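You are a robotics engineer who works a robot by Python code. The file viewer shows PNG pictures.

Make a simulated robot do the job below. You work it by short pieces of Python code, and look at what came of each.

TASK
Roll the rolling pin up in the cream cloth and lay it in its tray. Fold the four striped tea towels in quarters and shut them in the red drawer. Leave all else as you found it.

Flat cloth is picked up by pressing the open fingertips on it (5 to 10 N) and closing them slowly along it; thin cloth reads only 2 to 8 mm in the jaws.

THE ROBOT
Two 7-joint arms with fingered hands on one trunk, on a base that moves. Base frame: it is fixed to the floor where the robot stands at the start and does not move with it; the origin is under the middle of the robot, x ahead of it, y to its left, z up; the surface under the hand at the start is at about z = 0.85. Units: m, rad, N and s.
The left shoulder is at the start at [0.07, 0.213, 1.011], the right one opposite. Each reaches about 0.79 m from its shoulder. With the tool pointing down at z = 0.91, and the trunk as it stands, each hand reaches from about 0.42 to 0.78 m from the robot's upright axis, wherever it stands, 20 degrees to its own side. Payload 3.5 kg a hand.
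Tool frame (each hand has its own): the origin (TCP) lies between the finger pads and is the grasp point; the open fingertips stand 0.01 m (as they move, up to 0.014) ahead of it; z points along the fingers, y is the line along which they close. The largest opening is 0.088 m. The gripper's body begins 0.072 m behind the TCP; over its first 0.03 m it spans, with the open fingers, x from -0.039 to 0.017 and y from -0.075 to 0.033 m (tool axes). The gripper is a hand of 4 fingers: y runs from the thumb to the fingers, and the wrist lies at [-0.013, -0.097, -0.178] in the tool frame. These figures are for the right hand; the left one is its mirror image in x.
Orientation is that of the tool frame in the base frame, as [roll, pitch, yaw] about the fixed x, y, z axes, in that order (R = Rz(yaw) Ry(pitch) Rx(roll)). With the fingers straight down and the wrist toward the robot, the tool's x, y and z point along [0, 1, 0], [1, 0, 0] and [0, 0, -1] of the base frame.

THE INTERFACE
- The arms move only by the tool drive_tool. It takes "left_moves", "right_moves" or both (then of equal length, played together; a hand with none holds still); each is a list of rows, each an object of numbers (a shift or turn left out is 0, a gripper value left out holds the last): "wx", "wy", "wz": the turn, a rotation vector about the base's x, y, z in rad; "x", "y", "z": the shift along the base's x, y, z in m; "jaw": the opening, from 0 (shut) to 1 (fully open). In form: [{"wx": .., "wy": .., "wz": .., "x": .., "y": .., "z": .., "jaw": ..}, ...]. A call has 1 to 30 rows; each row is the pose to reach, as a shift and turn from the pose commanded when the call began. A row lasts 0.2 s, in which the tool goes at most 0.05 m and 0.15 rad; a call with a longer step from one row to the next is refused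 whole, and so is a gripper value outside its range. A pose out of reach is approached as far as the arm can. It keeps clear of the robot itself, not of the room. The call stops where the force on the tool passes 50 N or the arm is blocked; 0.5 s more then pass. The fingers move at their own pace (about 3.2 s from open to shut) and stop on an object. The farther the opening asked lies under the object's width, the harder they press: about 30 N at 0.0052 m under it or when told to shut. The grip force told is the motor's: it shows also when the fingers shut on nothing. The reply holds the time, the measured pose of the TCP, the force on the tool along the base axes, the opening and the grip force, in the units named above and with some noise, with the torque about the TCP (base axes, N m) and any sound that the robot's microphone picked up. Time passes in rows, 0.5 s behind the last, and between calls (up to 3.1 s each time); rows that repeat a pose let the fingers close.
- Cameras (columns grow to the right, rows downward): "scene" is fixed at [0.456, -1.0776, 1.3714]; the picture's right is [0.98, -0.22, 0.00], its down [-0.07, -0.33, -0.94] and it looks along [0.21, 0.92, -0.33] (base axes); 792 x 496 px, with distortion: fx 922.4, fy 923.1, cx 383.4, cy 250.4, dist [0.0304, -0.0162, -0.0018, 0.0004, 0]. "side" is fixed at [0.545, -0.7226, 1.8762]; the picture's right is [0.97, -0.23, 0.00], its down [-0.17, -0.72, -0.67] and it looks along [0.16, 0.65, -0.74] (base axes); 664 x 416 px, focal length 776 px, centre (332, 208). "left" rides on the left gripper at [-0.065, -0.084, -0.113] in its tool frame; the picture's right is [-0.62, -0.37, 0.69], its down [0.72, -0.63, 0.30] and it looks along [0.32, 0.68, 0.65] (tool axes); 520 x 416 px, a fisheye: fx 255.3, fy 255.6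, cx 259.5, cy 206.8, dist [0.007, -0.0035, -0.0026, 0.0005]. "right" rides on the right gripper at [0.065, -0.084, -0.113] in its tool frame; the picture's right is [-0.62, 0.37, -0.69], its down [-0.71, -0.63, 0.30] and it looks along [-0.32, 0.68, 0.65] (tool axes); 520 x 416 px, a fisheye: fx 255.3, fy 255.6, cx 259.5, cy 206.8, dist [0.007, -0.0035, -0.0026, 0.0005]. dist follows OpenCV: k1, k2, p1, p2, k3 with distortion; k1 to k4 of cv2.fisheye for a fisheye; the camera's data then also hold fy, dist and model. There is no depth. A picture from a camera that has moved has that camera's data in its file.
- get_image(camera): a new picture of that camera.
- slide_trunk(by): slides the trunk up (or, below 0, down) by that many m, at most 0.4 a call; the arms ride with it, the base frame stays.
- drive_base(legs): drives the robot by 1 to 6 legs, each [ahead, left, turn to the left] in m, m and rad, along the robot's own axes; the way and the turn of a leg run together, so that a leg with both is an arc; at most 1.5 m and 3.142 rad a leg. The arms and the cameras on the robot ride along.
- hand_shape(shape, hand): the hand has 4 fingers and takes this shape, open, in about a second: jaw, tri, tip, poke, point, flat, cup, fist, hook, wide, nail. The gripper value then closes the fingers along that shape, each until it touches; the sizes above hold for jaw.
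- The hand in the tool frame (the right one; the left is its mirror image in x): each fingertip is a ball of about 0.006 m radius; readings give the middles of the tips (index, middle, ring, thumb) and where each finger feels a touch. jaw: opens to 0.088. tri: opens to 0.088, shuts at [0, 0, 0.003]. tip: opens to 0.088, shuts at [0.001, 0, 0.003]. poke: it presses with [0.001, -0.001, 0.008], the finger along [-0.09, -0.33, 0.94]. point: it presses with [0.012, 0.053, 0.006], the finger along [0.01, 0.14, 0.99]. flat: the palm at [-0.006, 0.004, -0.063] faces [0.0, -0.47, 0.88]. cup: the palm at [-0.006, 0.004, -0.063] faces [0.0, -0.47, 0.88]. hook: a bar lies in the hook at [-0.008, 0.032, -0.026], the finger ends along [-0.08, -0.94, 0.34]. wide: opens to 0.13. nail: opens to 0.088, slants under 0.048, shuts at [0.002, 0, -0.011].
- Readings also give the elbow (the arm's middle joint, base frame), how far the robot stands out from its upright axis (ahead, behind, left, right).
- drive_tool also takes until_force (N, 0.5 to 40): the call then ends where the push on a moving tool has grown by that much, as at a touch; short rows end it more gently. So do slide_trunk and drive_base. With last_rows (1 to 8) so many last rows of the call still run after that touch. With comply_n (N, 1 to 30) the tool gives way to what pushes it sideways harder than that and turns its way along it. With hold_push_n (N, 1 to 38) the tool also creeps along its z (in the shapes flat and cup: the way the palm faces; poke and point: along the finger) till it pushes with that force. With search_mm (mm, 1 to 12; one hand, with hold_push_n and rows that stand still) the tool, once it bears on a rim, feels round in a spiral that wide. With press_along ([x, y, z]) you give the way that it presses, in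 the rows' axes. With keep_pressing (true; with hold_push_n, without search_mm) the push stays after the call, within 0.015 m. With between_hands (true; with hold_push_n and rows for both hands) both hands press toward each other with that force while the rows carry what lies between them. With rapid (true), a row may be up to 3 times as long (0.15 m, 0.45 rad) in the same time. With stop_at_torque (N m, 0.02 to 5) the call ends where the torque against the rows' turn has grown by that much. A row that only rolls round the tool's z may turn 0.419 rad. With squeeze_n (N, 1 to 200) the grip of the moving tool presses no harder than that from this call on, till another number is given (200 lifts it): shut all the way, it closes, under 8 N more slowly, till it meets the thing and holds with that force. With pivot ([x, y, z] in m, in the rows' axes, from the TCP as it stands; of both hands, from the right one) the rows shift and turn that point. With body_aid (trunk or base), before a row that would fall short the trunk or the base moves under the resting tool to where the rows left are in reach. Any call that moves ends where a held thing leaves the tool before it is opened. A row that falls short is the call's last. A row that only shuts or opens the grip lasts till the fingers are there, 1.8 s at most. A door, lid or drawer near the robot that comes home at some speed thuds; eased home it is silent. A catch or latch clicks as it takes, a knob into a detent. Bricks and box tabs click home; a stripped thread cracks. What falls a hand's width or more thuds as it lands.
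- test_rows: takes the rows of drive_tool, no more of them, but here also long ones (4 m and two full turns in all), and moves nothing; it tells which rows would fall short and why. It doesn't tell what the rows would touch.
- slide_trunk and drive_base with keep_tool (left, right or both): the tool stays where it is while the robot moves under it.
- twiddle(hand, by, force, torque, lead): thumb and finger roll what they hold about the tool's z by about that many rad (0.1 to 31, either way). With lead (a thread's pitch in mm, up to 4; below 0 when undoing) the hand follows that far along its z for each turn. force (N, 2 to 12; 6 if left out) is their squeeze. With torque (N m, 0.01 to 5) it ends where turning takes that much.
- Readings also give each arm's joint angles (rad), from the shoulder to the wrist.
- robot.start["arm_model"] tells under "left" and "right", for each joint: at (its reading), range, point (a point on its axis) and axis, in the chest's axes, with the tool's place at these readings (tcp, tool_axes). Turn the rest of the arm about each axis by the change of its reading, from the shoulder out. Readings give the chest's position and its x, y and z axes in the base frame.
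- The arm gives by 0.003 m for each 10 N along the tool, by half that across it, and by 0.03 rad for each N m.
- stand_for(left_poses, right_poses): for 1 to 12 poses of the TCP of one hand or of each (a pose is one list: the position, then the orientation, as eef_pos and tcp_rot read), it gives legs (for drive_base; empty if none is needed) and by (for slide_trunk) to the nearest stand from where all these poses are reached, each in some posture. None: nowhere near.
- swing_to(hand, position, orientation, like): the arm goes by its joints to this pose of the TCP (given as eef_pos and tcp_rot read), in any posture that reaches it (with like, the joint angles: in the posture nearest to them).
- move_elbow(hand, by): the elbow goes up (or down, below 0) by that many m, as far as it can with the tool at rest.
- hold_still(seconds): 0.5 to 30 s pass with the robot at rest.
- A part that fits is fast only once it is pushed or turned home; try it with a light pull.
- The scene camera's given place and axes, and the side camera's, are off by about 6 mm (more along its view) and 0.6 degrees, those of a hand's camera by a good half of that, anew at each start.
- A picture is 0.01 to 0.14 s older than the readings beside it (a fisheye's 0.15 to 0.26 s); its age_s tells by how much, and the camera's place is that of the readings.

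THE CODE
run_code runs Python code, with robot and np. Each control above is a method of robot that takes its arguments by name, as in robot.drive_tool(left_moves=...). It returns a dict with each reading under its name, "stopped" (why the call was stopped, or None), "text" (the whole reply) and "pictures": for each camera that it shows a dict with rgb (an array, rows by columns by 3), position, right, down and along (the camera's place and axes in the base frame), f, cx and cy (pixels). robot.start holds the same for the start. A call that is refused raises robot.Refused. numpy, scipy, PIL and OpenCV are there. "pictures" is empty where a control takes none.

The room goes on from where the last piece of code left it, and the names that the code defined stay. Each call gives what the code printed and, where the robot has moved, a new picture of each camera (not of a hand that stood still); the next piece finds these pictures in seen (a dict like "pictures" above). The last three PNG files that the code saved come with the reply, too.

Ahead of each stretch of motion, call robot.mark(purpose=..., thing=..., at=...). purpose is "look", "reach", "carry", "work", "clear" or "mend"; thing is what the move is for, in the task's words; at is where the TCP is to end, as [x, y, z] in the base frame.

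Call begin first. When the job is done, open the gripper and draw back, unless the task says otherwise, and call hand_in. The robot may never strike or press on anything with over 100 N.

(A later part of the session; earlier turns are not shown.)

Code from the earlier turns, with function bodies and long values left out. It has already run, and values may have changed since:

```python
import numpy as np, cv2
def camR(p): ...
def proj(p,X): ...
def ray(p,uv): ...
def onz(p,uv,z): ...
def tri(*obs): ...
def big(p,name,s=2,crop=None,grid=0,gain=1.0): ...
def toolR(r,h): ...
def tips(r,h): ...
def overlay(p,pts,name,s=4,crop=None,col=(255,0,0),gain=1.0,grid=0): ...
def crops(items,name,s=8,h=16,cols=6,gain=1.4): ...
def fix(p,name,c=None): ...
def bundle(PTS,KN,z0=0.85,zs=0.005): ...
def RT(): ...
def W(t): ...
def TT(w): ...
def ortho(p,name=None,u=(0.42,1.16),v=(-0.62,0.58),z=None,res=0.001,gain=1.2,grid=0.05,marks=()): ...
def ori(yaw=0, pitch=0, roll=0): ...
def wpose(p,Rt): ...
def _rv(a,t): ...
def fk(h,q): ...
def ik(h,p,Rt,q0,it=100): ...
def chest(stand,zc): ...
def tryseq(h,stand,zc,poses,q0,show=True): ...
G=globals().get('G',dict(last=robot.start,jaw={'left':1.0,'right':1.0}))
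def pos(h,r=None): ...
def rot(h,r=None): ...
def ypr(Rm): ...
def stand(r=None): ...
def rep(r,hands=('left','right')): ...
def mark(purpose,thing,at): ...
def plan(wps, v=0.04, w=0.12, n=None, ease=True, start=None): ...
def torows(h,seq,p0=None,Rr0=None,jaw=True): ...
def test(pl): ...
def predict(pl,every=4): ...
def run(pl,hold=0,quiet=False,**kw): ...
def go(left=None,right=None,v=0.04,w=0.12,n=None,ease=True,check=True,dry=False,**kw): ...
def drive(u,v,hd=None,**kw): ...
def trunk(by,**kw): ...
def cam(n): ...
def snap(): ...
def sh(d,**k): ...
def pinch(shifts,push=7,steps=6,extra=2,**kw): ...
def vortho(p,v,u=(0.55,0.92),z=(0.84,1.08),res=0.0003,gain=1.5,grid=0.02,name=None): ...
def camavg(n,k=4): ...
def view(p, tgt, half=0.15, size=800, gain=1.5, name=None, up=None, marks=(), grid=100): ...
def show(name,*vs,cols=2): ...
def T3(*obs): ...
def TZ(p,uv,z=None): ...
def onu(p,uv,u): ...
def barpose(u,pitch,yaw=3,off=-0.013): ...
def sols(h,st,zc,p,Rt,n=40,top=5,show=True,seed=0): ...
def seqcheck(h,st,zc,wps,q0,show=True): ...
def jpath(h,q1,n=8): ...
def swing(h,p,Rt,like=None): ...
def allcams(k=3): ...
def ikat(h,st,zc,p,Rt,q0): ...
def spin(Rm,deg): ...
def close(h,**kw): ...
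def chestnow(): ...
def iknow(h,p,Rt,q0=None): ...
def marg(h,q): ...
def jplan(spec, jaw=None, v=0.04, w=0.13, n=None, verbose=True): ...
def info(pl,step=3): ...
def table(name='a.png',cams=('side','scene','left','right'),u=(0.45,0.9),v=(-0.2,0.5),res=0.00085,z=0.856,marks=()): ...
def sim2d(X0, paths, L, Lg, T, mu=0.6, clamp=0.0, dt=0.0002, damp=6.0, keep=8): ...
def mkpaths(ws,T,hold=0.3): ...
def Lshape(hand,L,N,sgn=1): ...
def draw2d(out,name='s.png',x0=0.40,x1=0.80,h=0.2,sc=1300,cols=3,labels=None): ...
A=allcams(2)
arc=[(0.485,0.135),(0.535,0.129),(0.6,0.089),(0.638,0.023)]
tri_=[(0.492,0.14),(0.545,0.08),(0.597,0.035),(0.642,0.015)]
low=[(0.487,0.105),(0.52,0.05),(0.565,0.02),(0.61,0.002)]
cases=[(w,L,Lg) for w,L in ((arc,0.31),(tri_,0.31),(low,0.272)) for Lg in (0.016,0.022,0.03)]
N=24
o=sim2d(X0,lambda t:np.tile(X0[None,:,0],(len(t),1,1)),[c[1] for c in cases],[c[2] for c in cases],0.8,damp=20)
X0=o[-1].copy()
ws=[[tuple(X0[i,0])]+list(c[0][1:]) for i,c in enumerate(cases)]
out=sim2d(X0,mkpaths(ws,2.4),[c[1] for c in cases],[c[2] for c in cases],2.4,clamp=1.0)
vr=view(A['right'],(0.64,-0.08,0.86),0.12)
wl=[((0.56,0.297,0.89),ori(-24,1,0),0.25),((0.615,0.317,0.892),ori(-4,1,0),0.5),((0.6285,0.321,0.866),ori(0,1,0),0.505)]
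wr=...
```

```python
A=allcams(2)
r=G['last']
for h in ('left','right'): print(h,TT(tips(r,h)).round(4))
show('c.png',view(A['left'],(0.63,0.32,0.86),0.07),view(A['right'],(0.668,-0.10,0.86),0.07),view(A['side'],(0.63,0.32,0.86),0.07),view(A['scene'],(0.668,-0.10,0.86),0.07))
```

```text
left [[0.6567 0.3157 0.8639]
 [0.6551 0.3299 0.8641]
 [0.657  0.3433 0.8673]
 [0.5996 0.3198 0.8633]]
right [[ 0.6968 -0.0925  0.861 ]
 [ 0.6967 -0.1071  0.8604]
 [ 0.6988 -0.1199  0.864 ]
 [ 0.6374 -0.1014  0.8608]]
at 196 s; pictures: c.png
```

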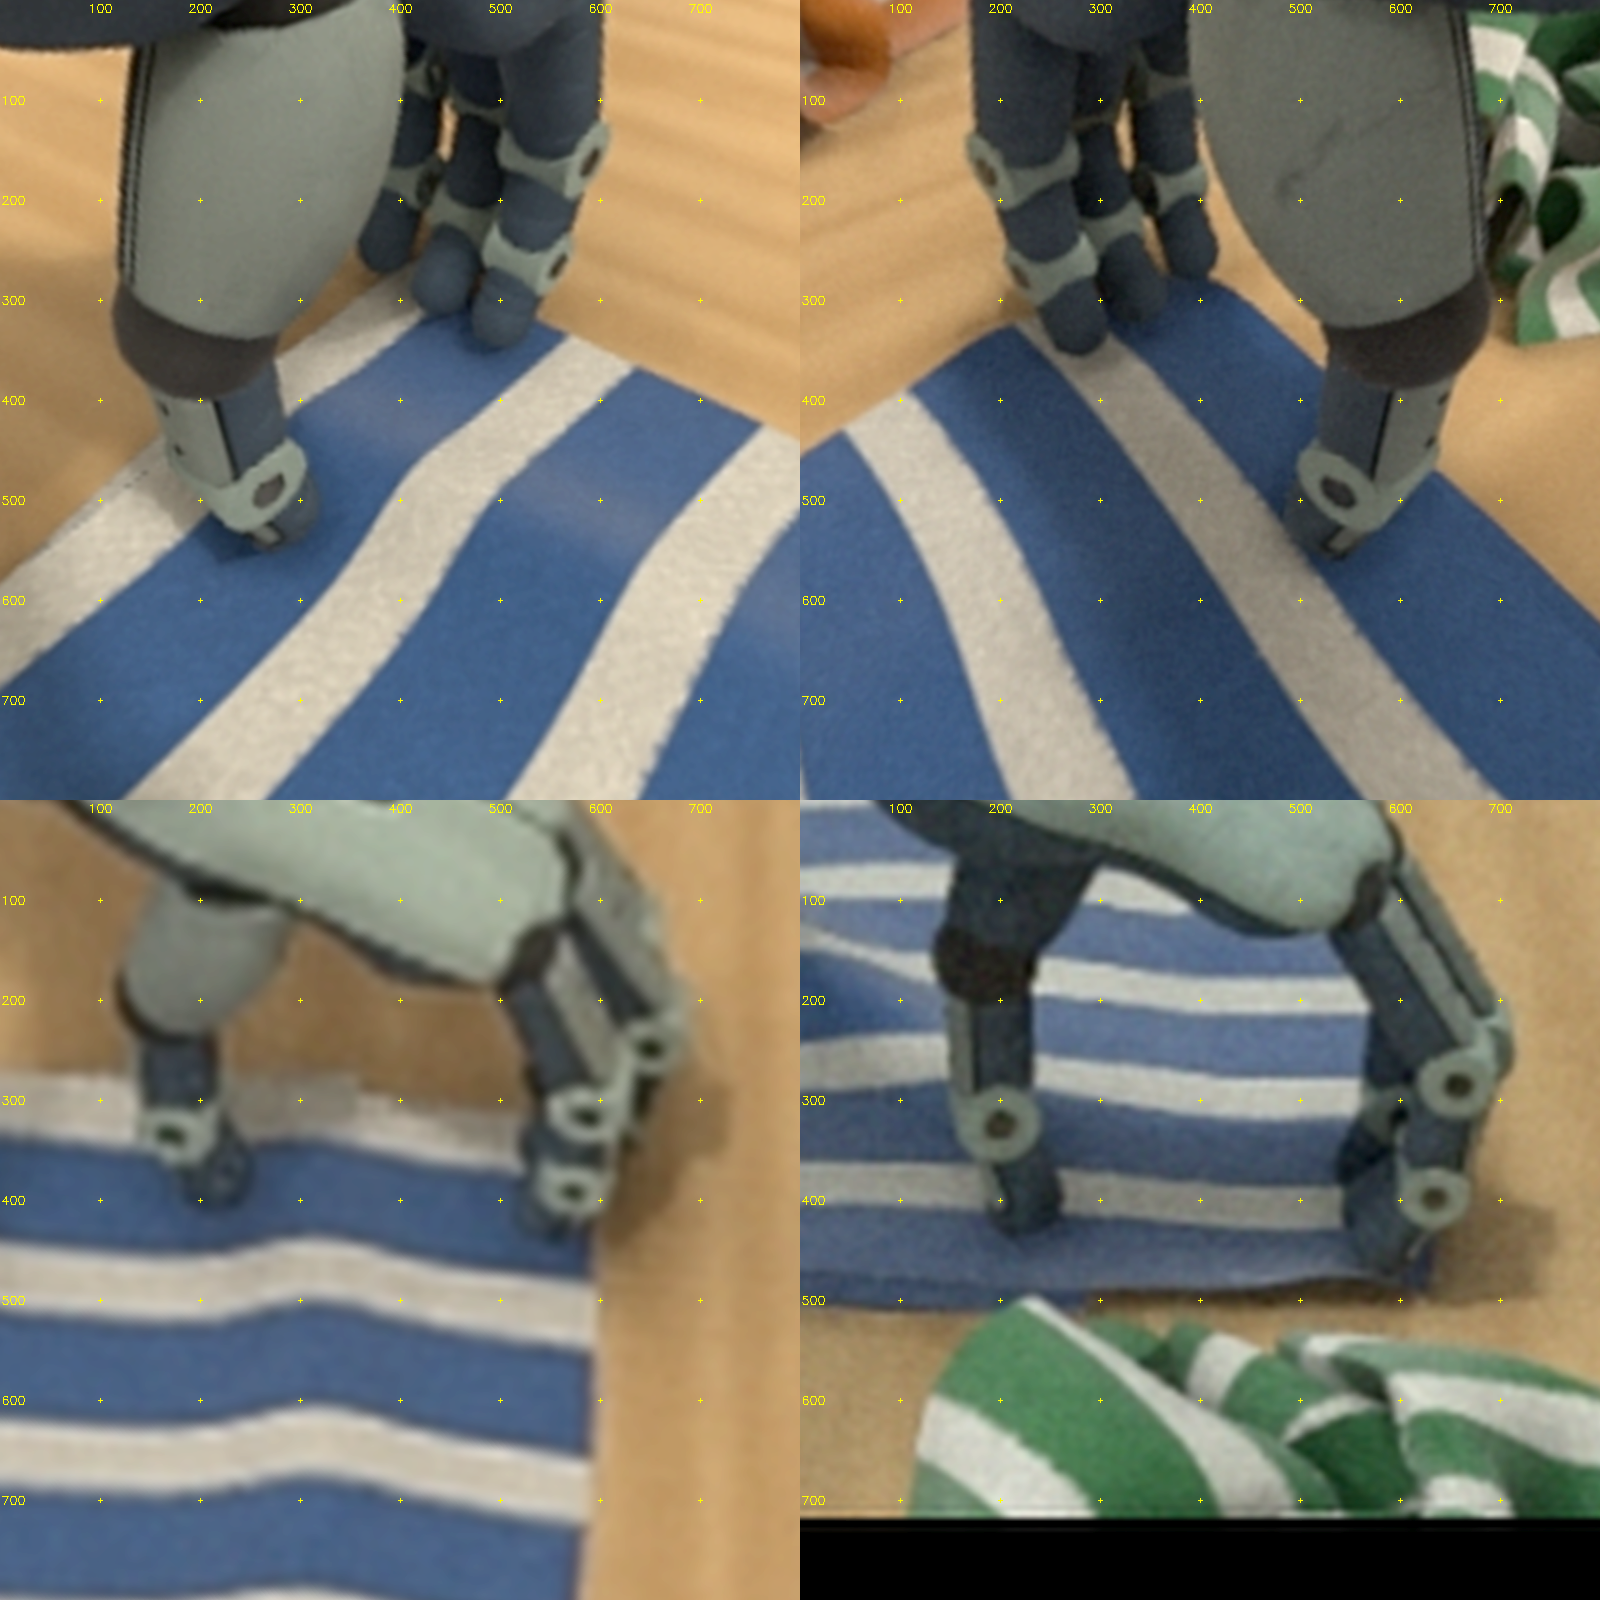

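```python
def row(d,rv=(0,0,0),**k):
    w_=W(np.radians(rv)); return sh(d,wx=float(w_[0]),wy=float(w_[1]),wz=float(w_[2]),**k)
mv={}
for h,d,back in (('left',np.array((0.080,0.02,0)),0.022),('right',np.array((0.053,0.017,0)),0.024)):
    j0=G['jaw'][h]; rows=[row((0,0,0),(0,1,0),jaw=j0),row((0,0,0),(0,2,0),jaw=j0)]
    for s in (0.12,0.32,0.55,0.78,0.93,1.0): rows.append(row(d*s,(0,2,0),jaw=j0))
    for i in range(11): s=(i+1)/11; rows.append(row(d-np.array((back*s,0,0)),(0,2,0),jaw=j0*(1-s)))
    rows+= [rows[-1]]*2; mv[h+'_moves']=rows; G['jaw'][h]=0.0
mark('mend','blue striped tea towel',(0.697,-0.081,0.862))
r=robot.drive_tool(**mv,hold_push_n=7); rep(r)
```

```text
t=200.9 stopped: None | stand [ 0.127  0.038 11.715] zc 1.205
   * left_mean force : [0.76, -1.69, 7.17]
   * right_mean force : [0.52, -0.09, 7.99]
   * left joints allow a turn about the tool's z of : [1.396, -1.396]
   * right joints allow a turn about the tool's z of : [1.745, -4.363]
   left [0.6886 0.34   0.8665] ypr [-0.1 -0.3 -0.2] w 0.0083 g 29.8 F [ 1.2 -0.4  8. ] elb [0.42 0.37 1.28] q [ 1.94  0.22  0.25  1.48  0.07  0.13 -0.43]
   right [ 0.6984 -0.0817  0.862 ] ypr [ 2.6 -0.3  0.5] w 0.0076 g 30.5 F [ 0.1 -0.4  8.1] elb [ 0.5  -0.29  1.22] q [ 1.71  0.75  0.96  1.8   0.76  0.59 -0.49]
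at 201 s; pictures: scene, right, left, side
```

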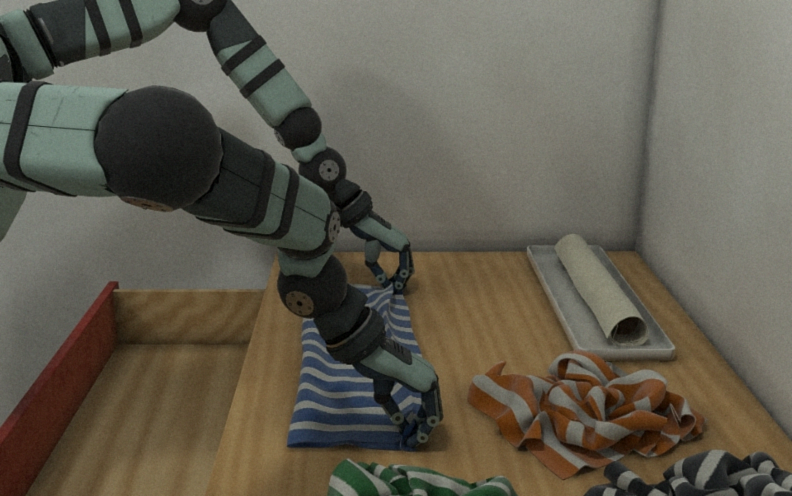

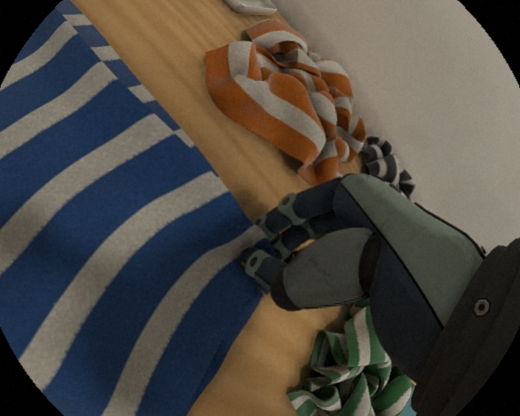

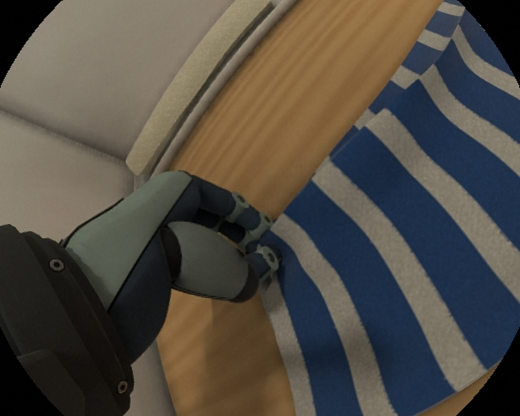

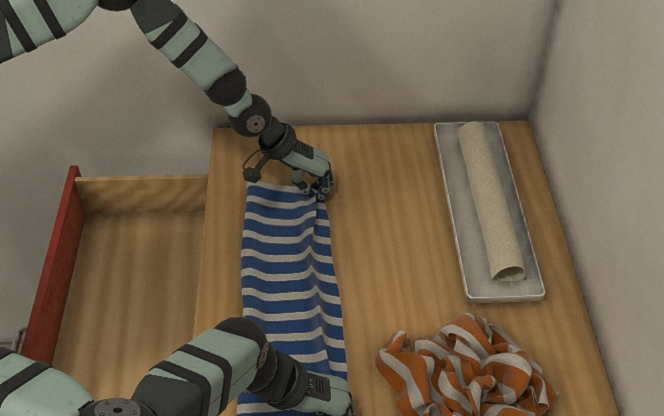

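```python
A=allcams(2)
table(u=(0.45,0.80),v=(-0.2,0.45),res=0.0008,z=0.858)
show('c.png',view(A['left'],pos('left'),0.08),view(A['right'],pos('right'),0.08),view(A['side'],pos('left'),0.08),view(A['scene'],pos('right'),0.08))
```

```text
at 201 s; pictures: a.png, c.png
```

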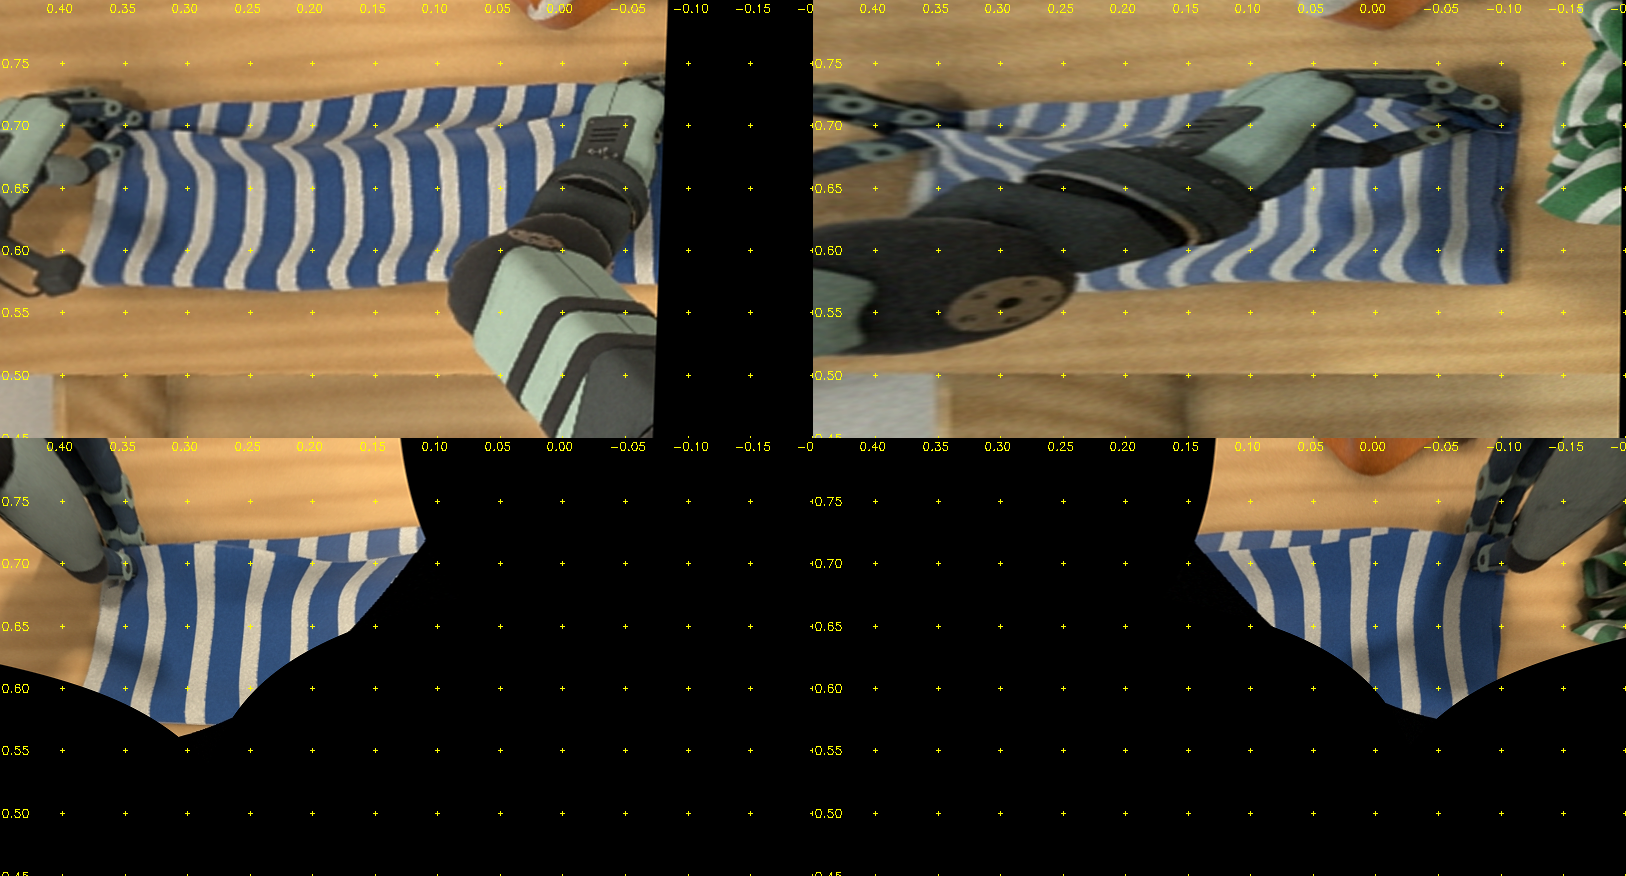

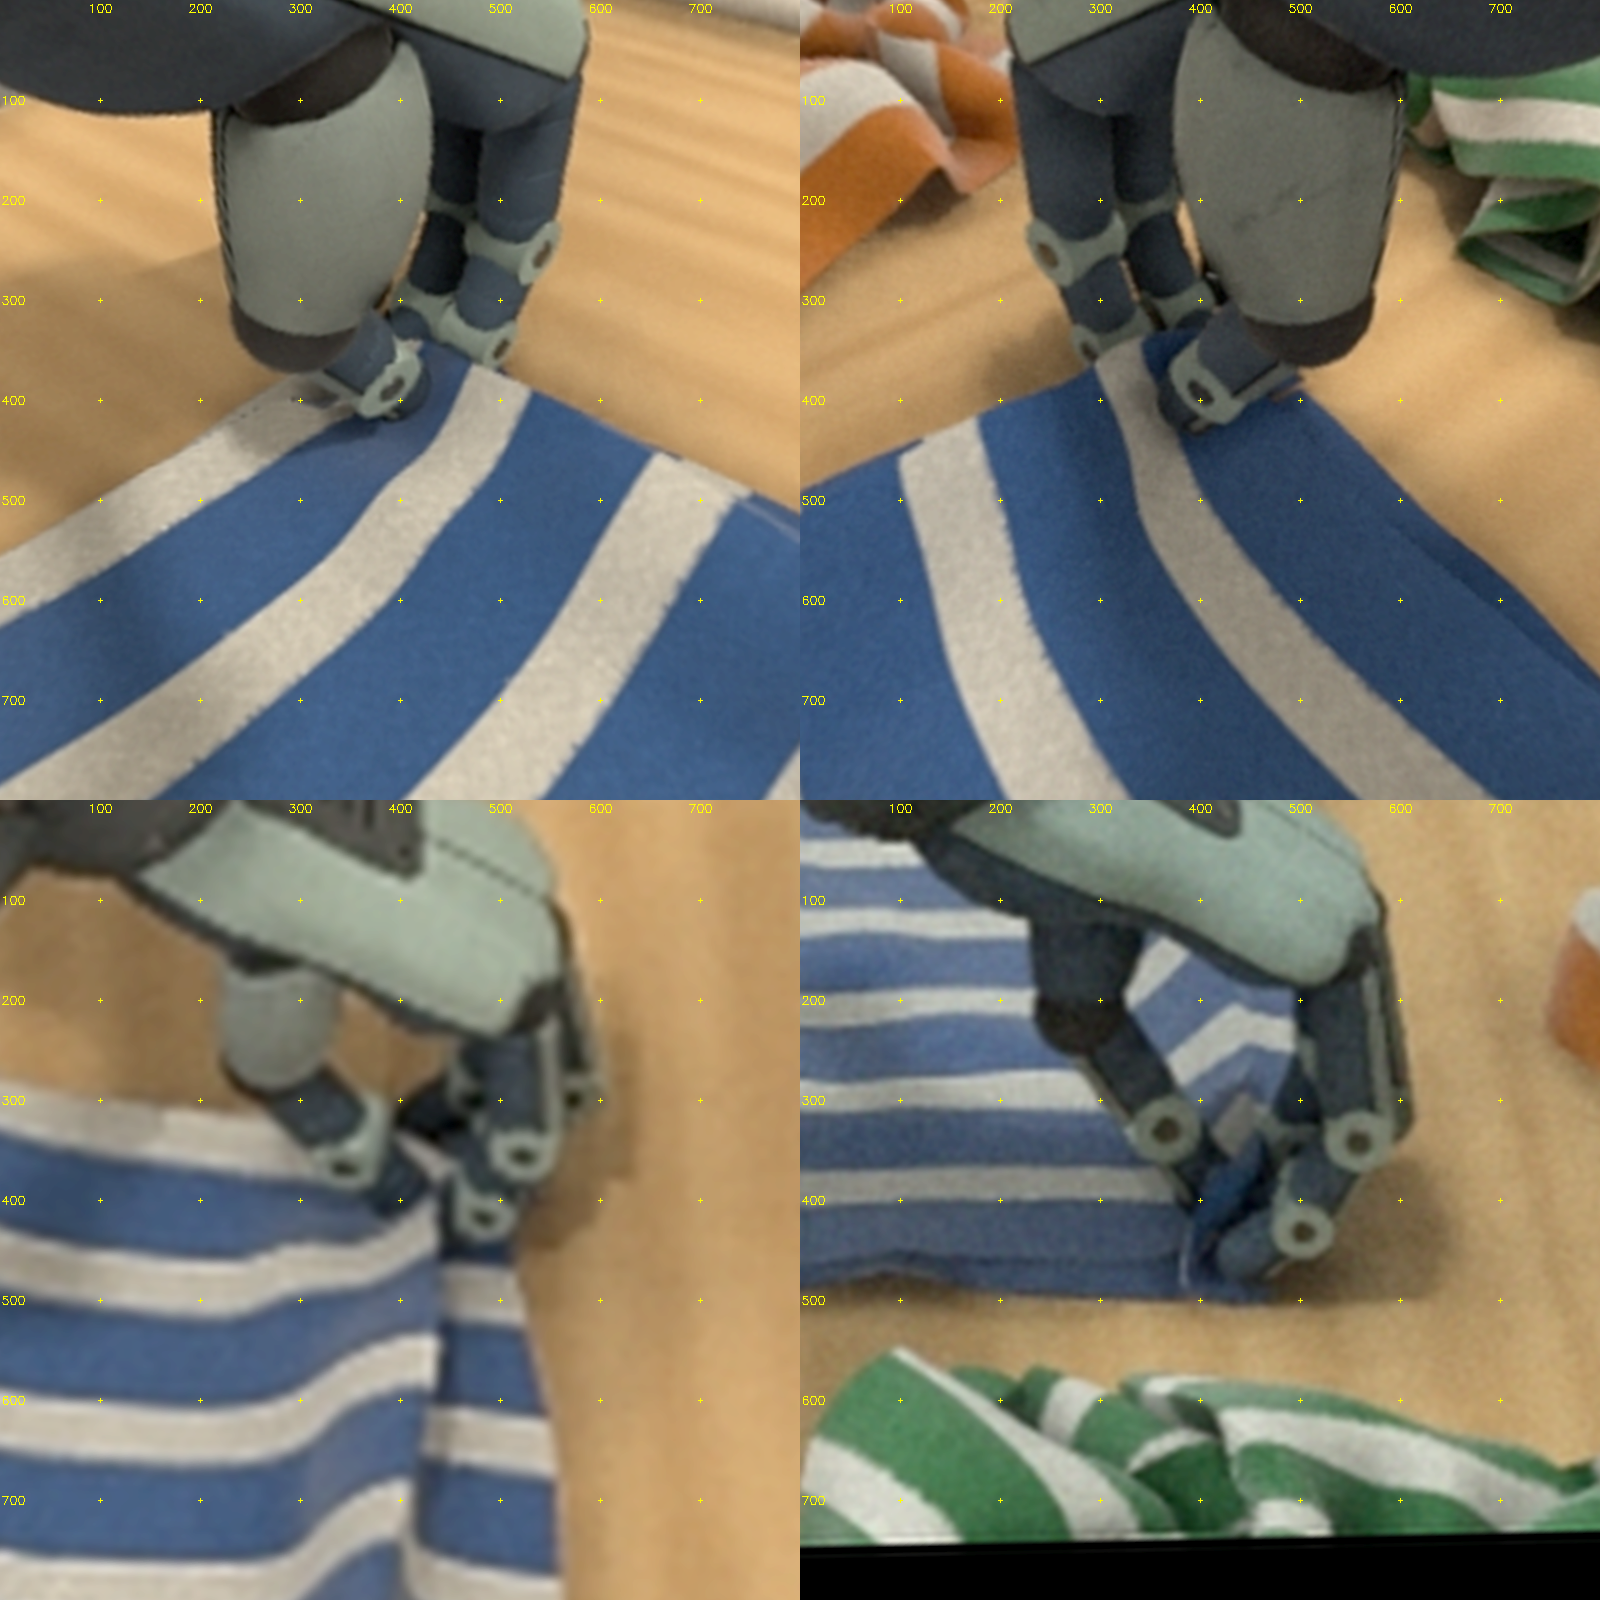

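```python
mark('mend','blue striped tea towel',(0.62,-0.082,0.94))
r=go(left=[((0.675,0.341,0.895),ori(0,-3,0),0.0),((0.615,0.341,0.94),ori(0,-6,0),0.0)],right=[((0.683,-0.083,0.892),ori(2,-3,0),0.0),((0.62,-0.083,0.938),ori(2,-6,0),0.0)],v=0.025)
```

```text
t=203.1 stopped: None | stand [ 0.127  0.038 11.715] zc 1.202
   * left joints allow a turn about the tool's z of : [4.014, -2.094]
   * right joints allow a turn about the tool's z of : [3.316, -3.84]
   left [0.6125 0.341  0.9355] ypr [ 0.1 -6.6  0. ] w 0.0046 g 30.3 F [-0.4 -0.2  0.2] elb [0.37 0.38 1.37] q [ 2.28  0.29  0.2   1.86  0.16  0.08 -0.4 ]
   right [ 0.6183 -0.0835  0.9332] ypr [ 2.2 -6.7 -0.5] w 0.0066 g 30.3 F [-1.   0.6 -0.8] elb [ 0.49 -0.31  1.27] q [ 1.95  0.8   1.03  2.16  1.16  0.46 -0.12]
at 203 s; pictures: scene, right, left, side
```

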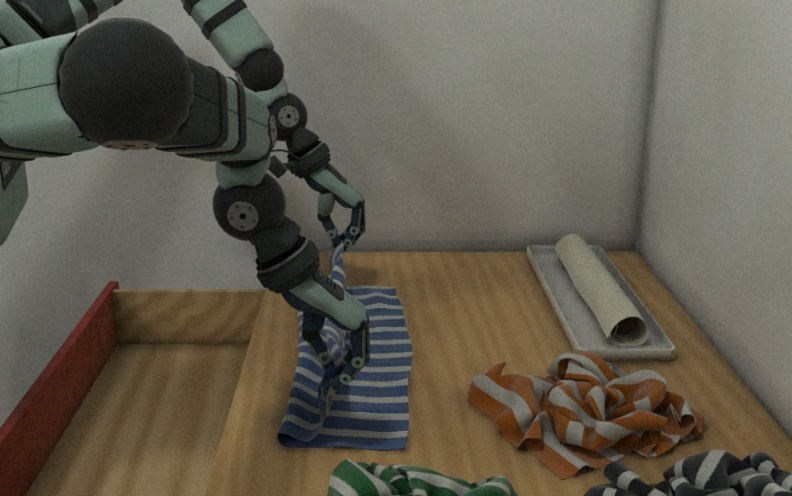

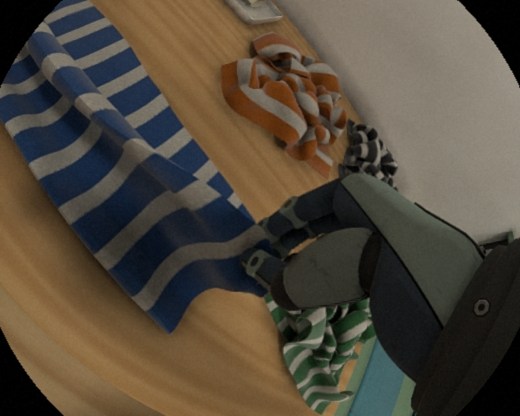

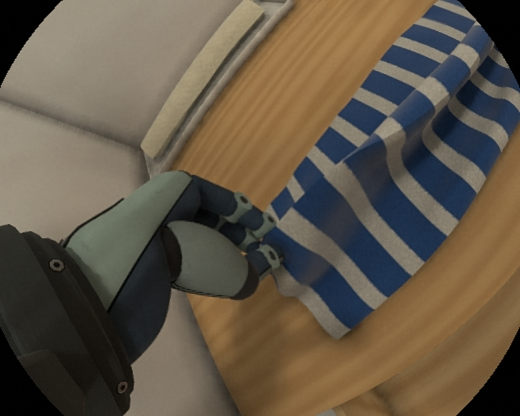

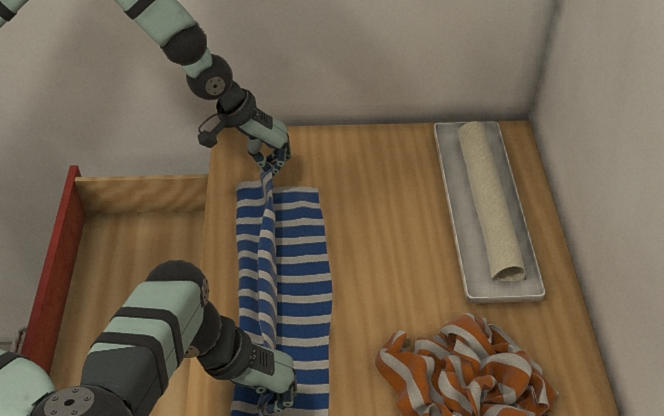

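```python
A=allcams(2)
table(u=(0.45,0.80),v=(-0.2,0.45),res=0.0008,z=0.855)
show('c.png',view(A['left'],(0.64,0.34,0.89),0.11),view(A['right'],(0.64,-0.08,0.89),0.11),view(A['side'],(0.64,0.30,0.89),0.13),view(A['scene'],(0.64,-0.08,0.89),0.11))
```

```text
at 203 s; pictures: a.png, c.png
```

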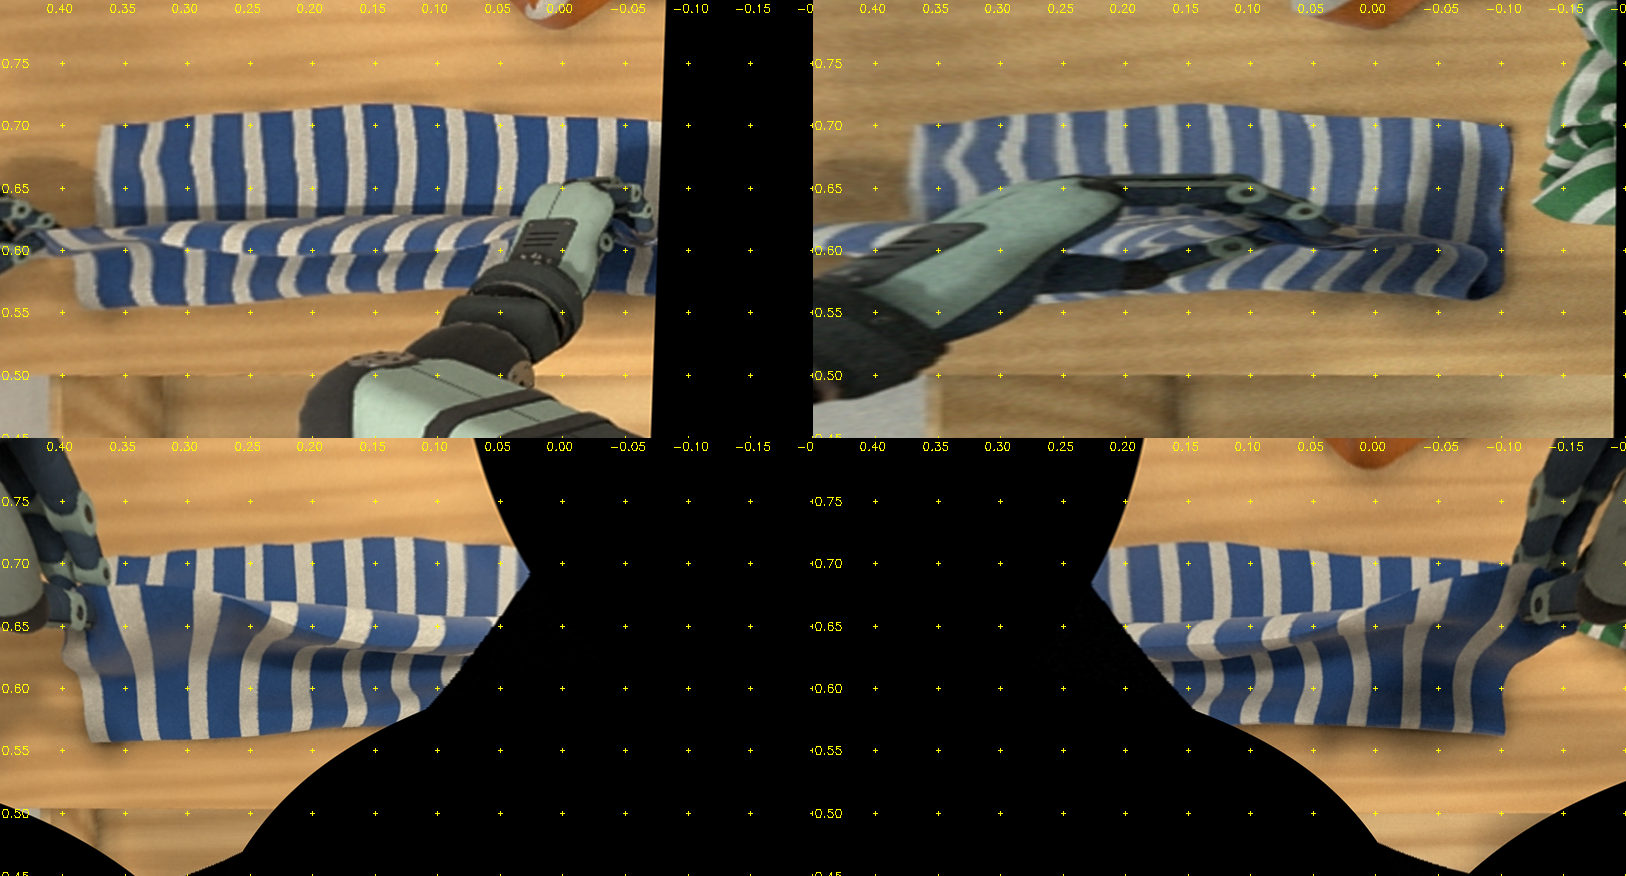

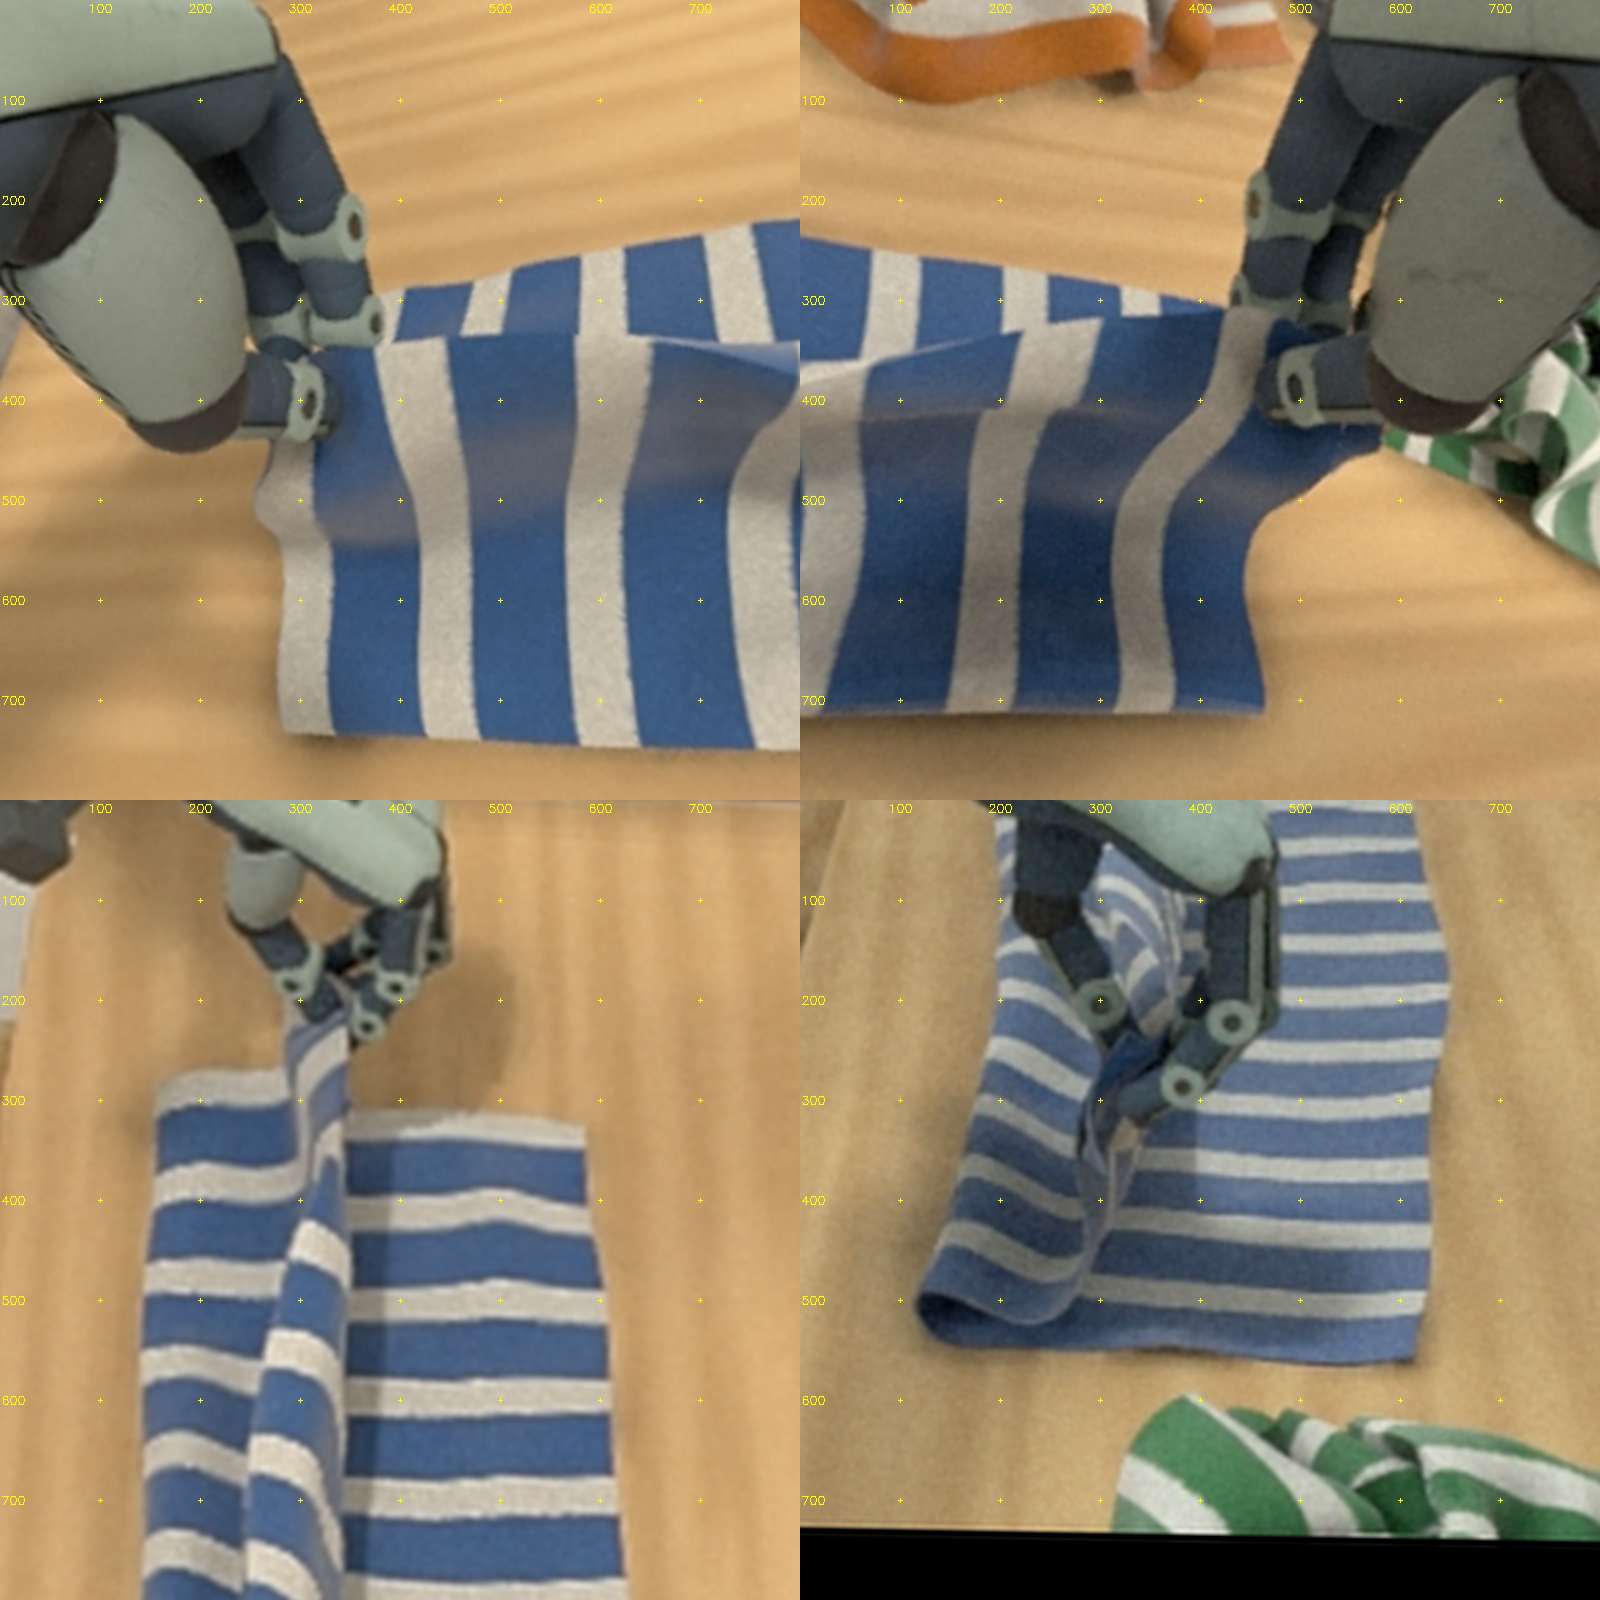

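```python
mark('mend','blue striped tea towel',(0.61,-0.084,0.886))
wl=[((0.56,0.342,0.95),ori(-3,-10,0)),((0.503,0.342,0.938),ori(-6,-13,0)),((0.55,0.342,0.905),ori(-3,-7,0)),((0.61,0.342,0.888),ori(0,-1,0))]
wr=[((0.563,-0.084,0.948),ori(6,-10,0)),((0.505,-0.084,0.936),ori(12,-13,0)),((0.552,-0.084,0.903),ori(7,-7,0)),((0.612,-0.084,0.886),ori(2,-1,0))]
pl=go(left=wl,right=wr,v=0.02,dry=True)
```

```text
13 rows ['right hand would fall short: row 6, 7 (row 6: joint 4 at its end (1 is at the shoulder); short by 0.009 m and 0.017 rad; another posture of the arm reaches the last pose; with body_aid the robot looks for a place from which the rows are in reach)']
  predict left max err 0.0001 elbow max v 0.407 end [0.39 0.4  1.33] q [ 2.14  0.33  0.2   1.87  0.08  0.31 -0.47]
  predict right max err 0.0125 elbow max v -0.308 end [ 0.49 -0.32  1.19] q [ 1.56  0.88  1.29  2.16  1.21  0.78 -0.2 ]
at 203 s; pictures: scene, side
```

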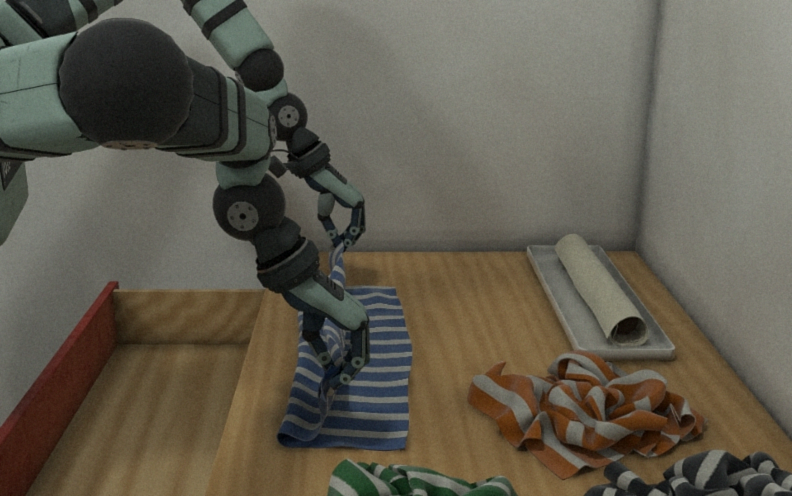

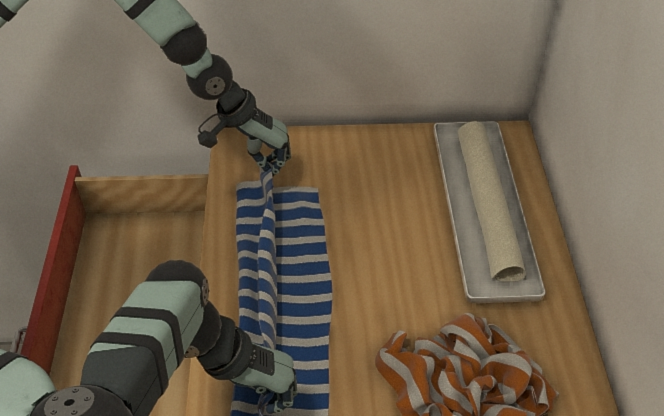

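```python
wr=[((0.563,-0.084,0.948),ori(8,-15,0)),((0.505,-0.084,0.936),ori(16,-22,0)),((0.552,-0.084,0.903),ori(9,-12,0)),((0.612,-0.084,0.886),ori(2,-1,0))]
r=go(left=wl,right=wr,v=0.02)
```

```text
t=206.9 stopped: None | stand [ 0.127  0.038 11.715] zc 1.203
   * left joints allow a turn about the tool's z of : [3.84, -2.094]
   * right joints allow a turn about the tool's z of : [3.84, -3.665]
   left [0.6094 0.3428 0.8881] ypr [-0.3 -0.9  0. ] w 0.0046 g 30.3 F [-0.2 -0.7  0. ] elb [0.38 0.4  1.33] q [ 2.14  0.33  0.19  1.88  0.06  0.32 -0.48]
   right [ 0.6134 -0.0833  0.8856] ypr [ 1.9 -1.   0.1] w 0.0063 g 30.0 F [-0.8  0.9 -0.8] elb [ 0.49 -0.31  1.24] q [ 1.79  0.8   0.98  2.18  1.05  0.74 -0.13]
at 207 s; pictures: scene, right, left, side
```

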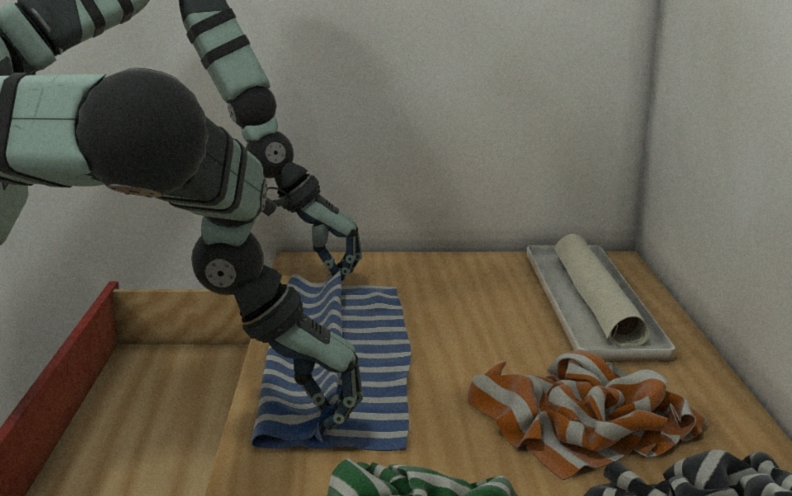

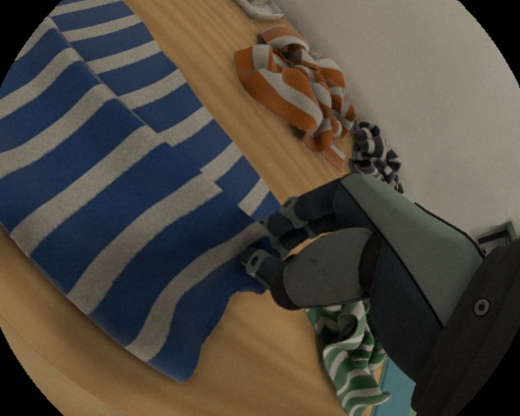

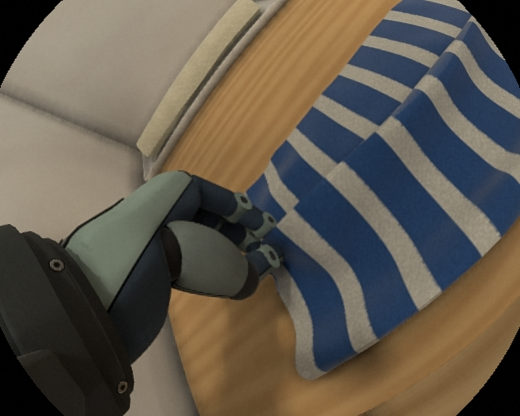

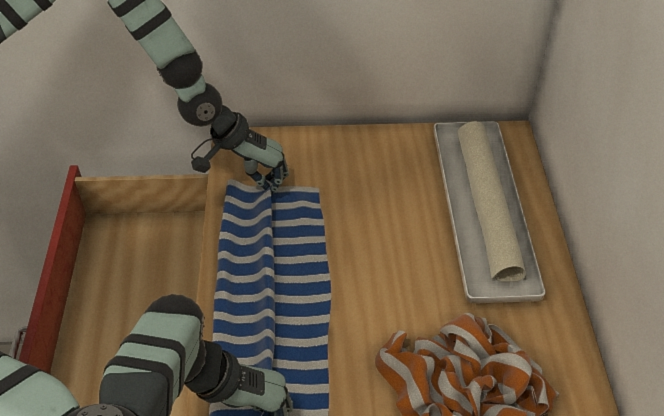

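```python
A=allcams(2)
table(u=(0.45,0.80),v=(-0.2,0.45),res=0.0008,z=0.855)
show('c.png',view(A['left'],(0.61,0.33,0.87),0.11),view(A['right'],(0.61,-0.07,0.87),0.11),view(A['side'],(0.62,0.28,0.87),0.13),view(A['scene'],(0.62,-0.08,0.88),0.11))
```

```text
at 207 s; pictures: a.png, c.png
```

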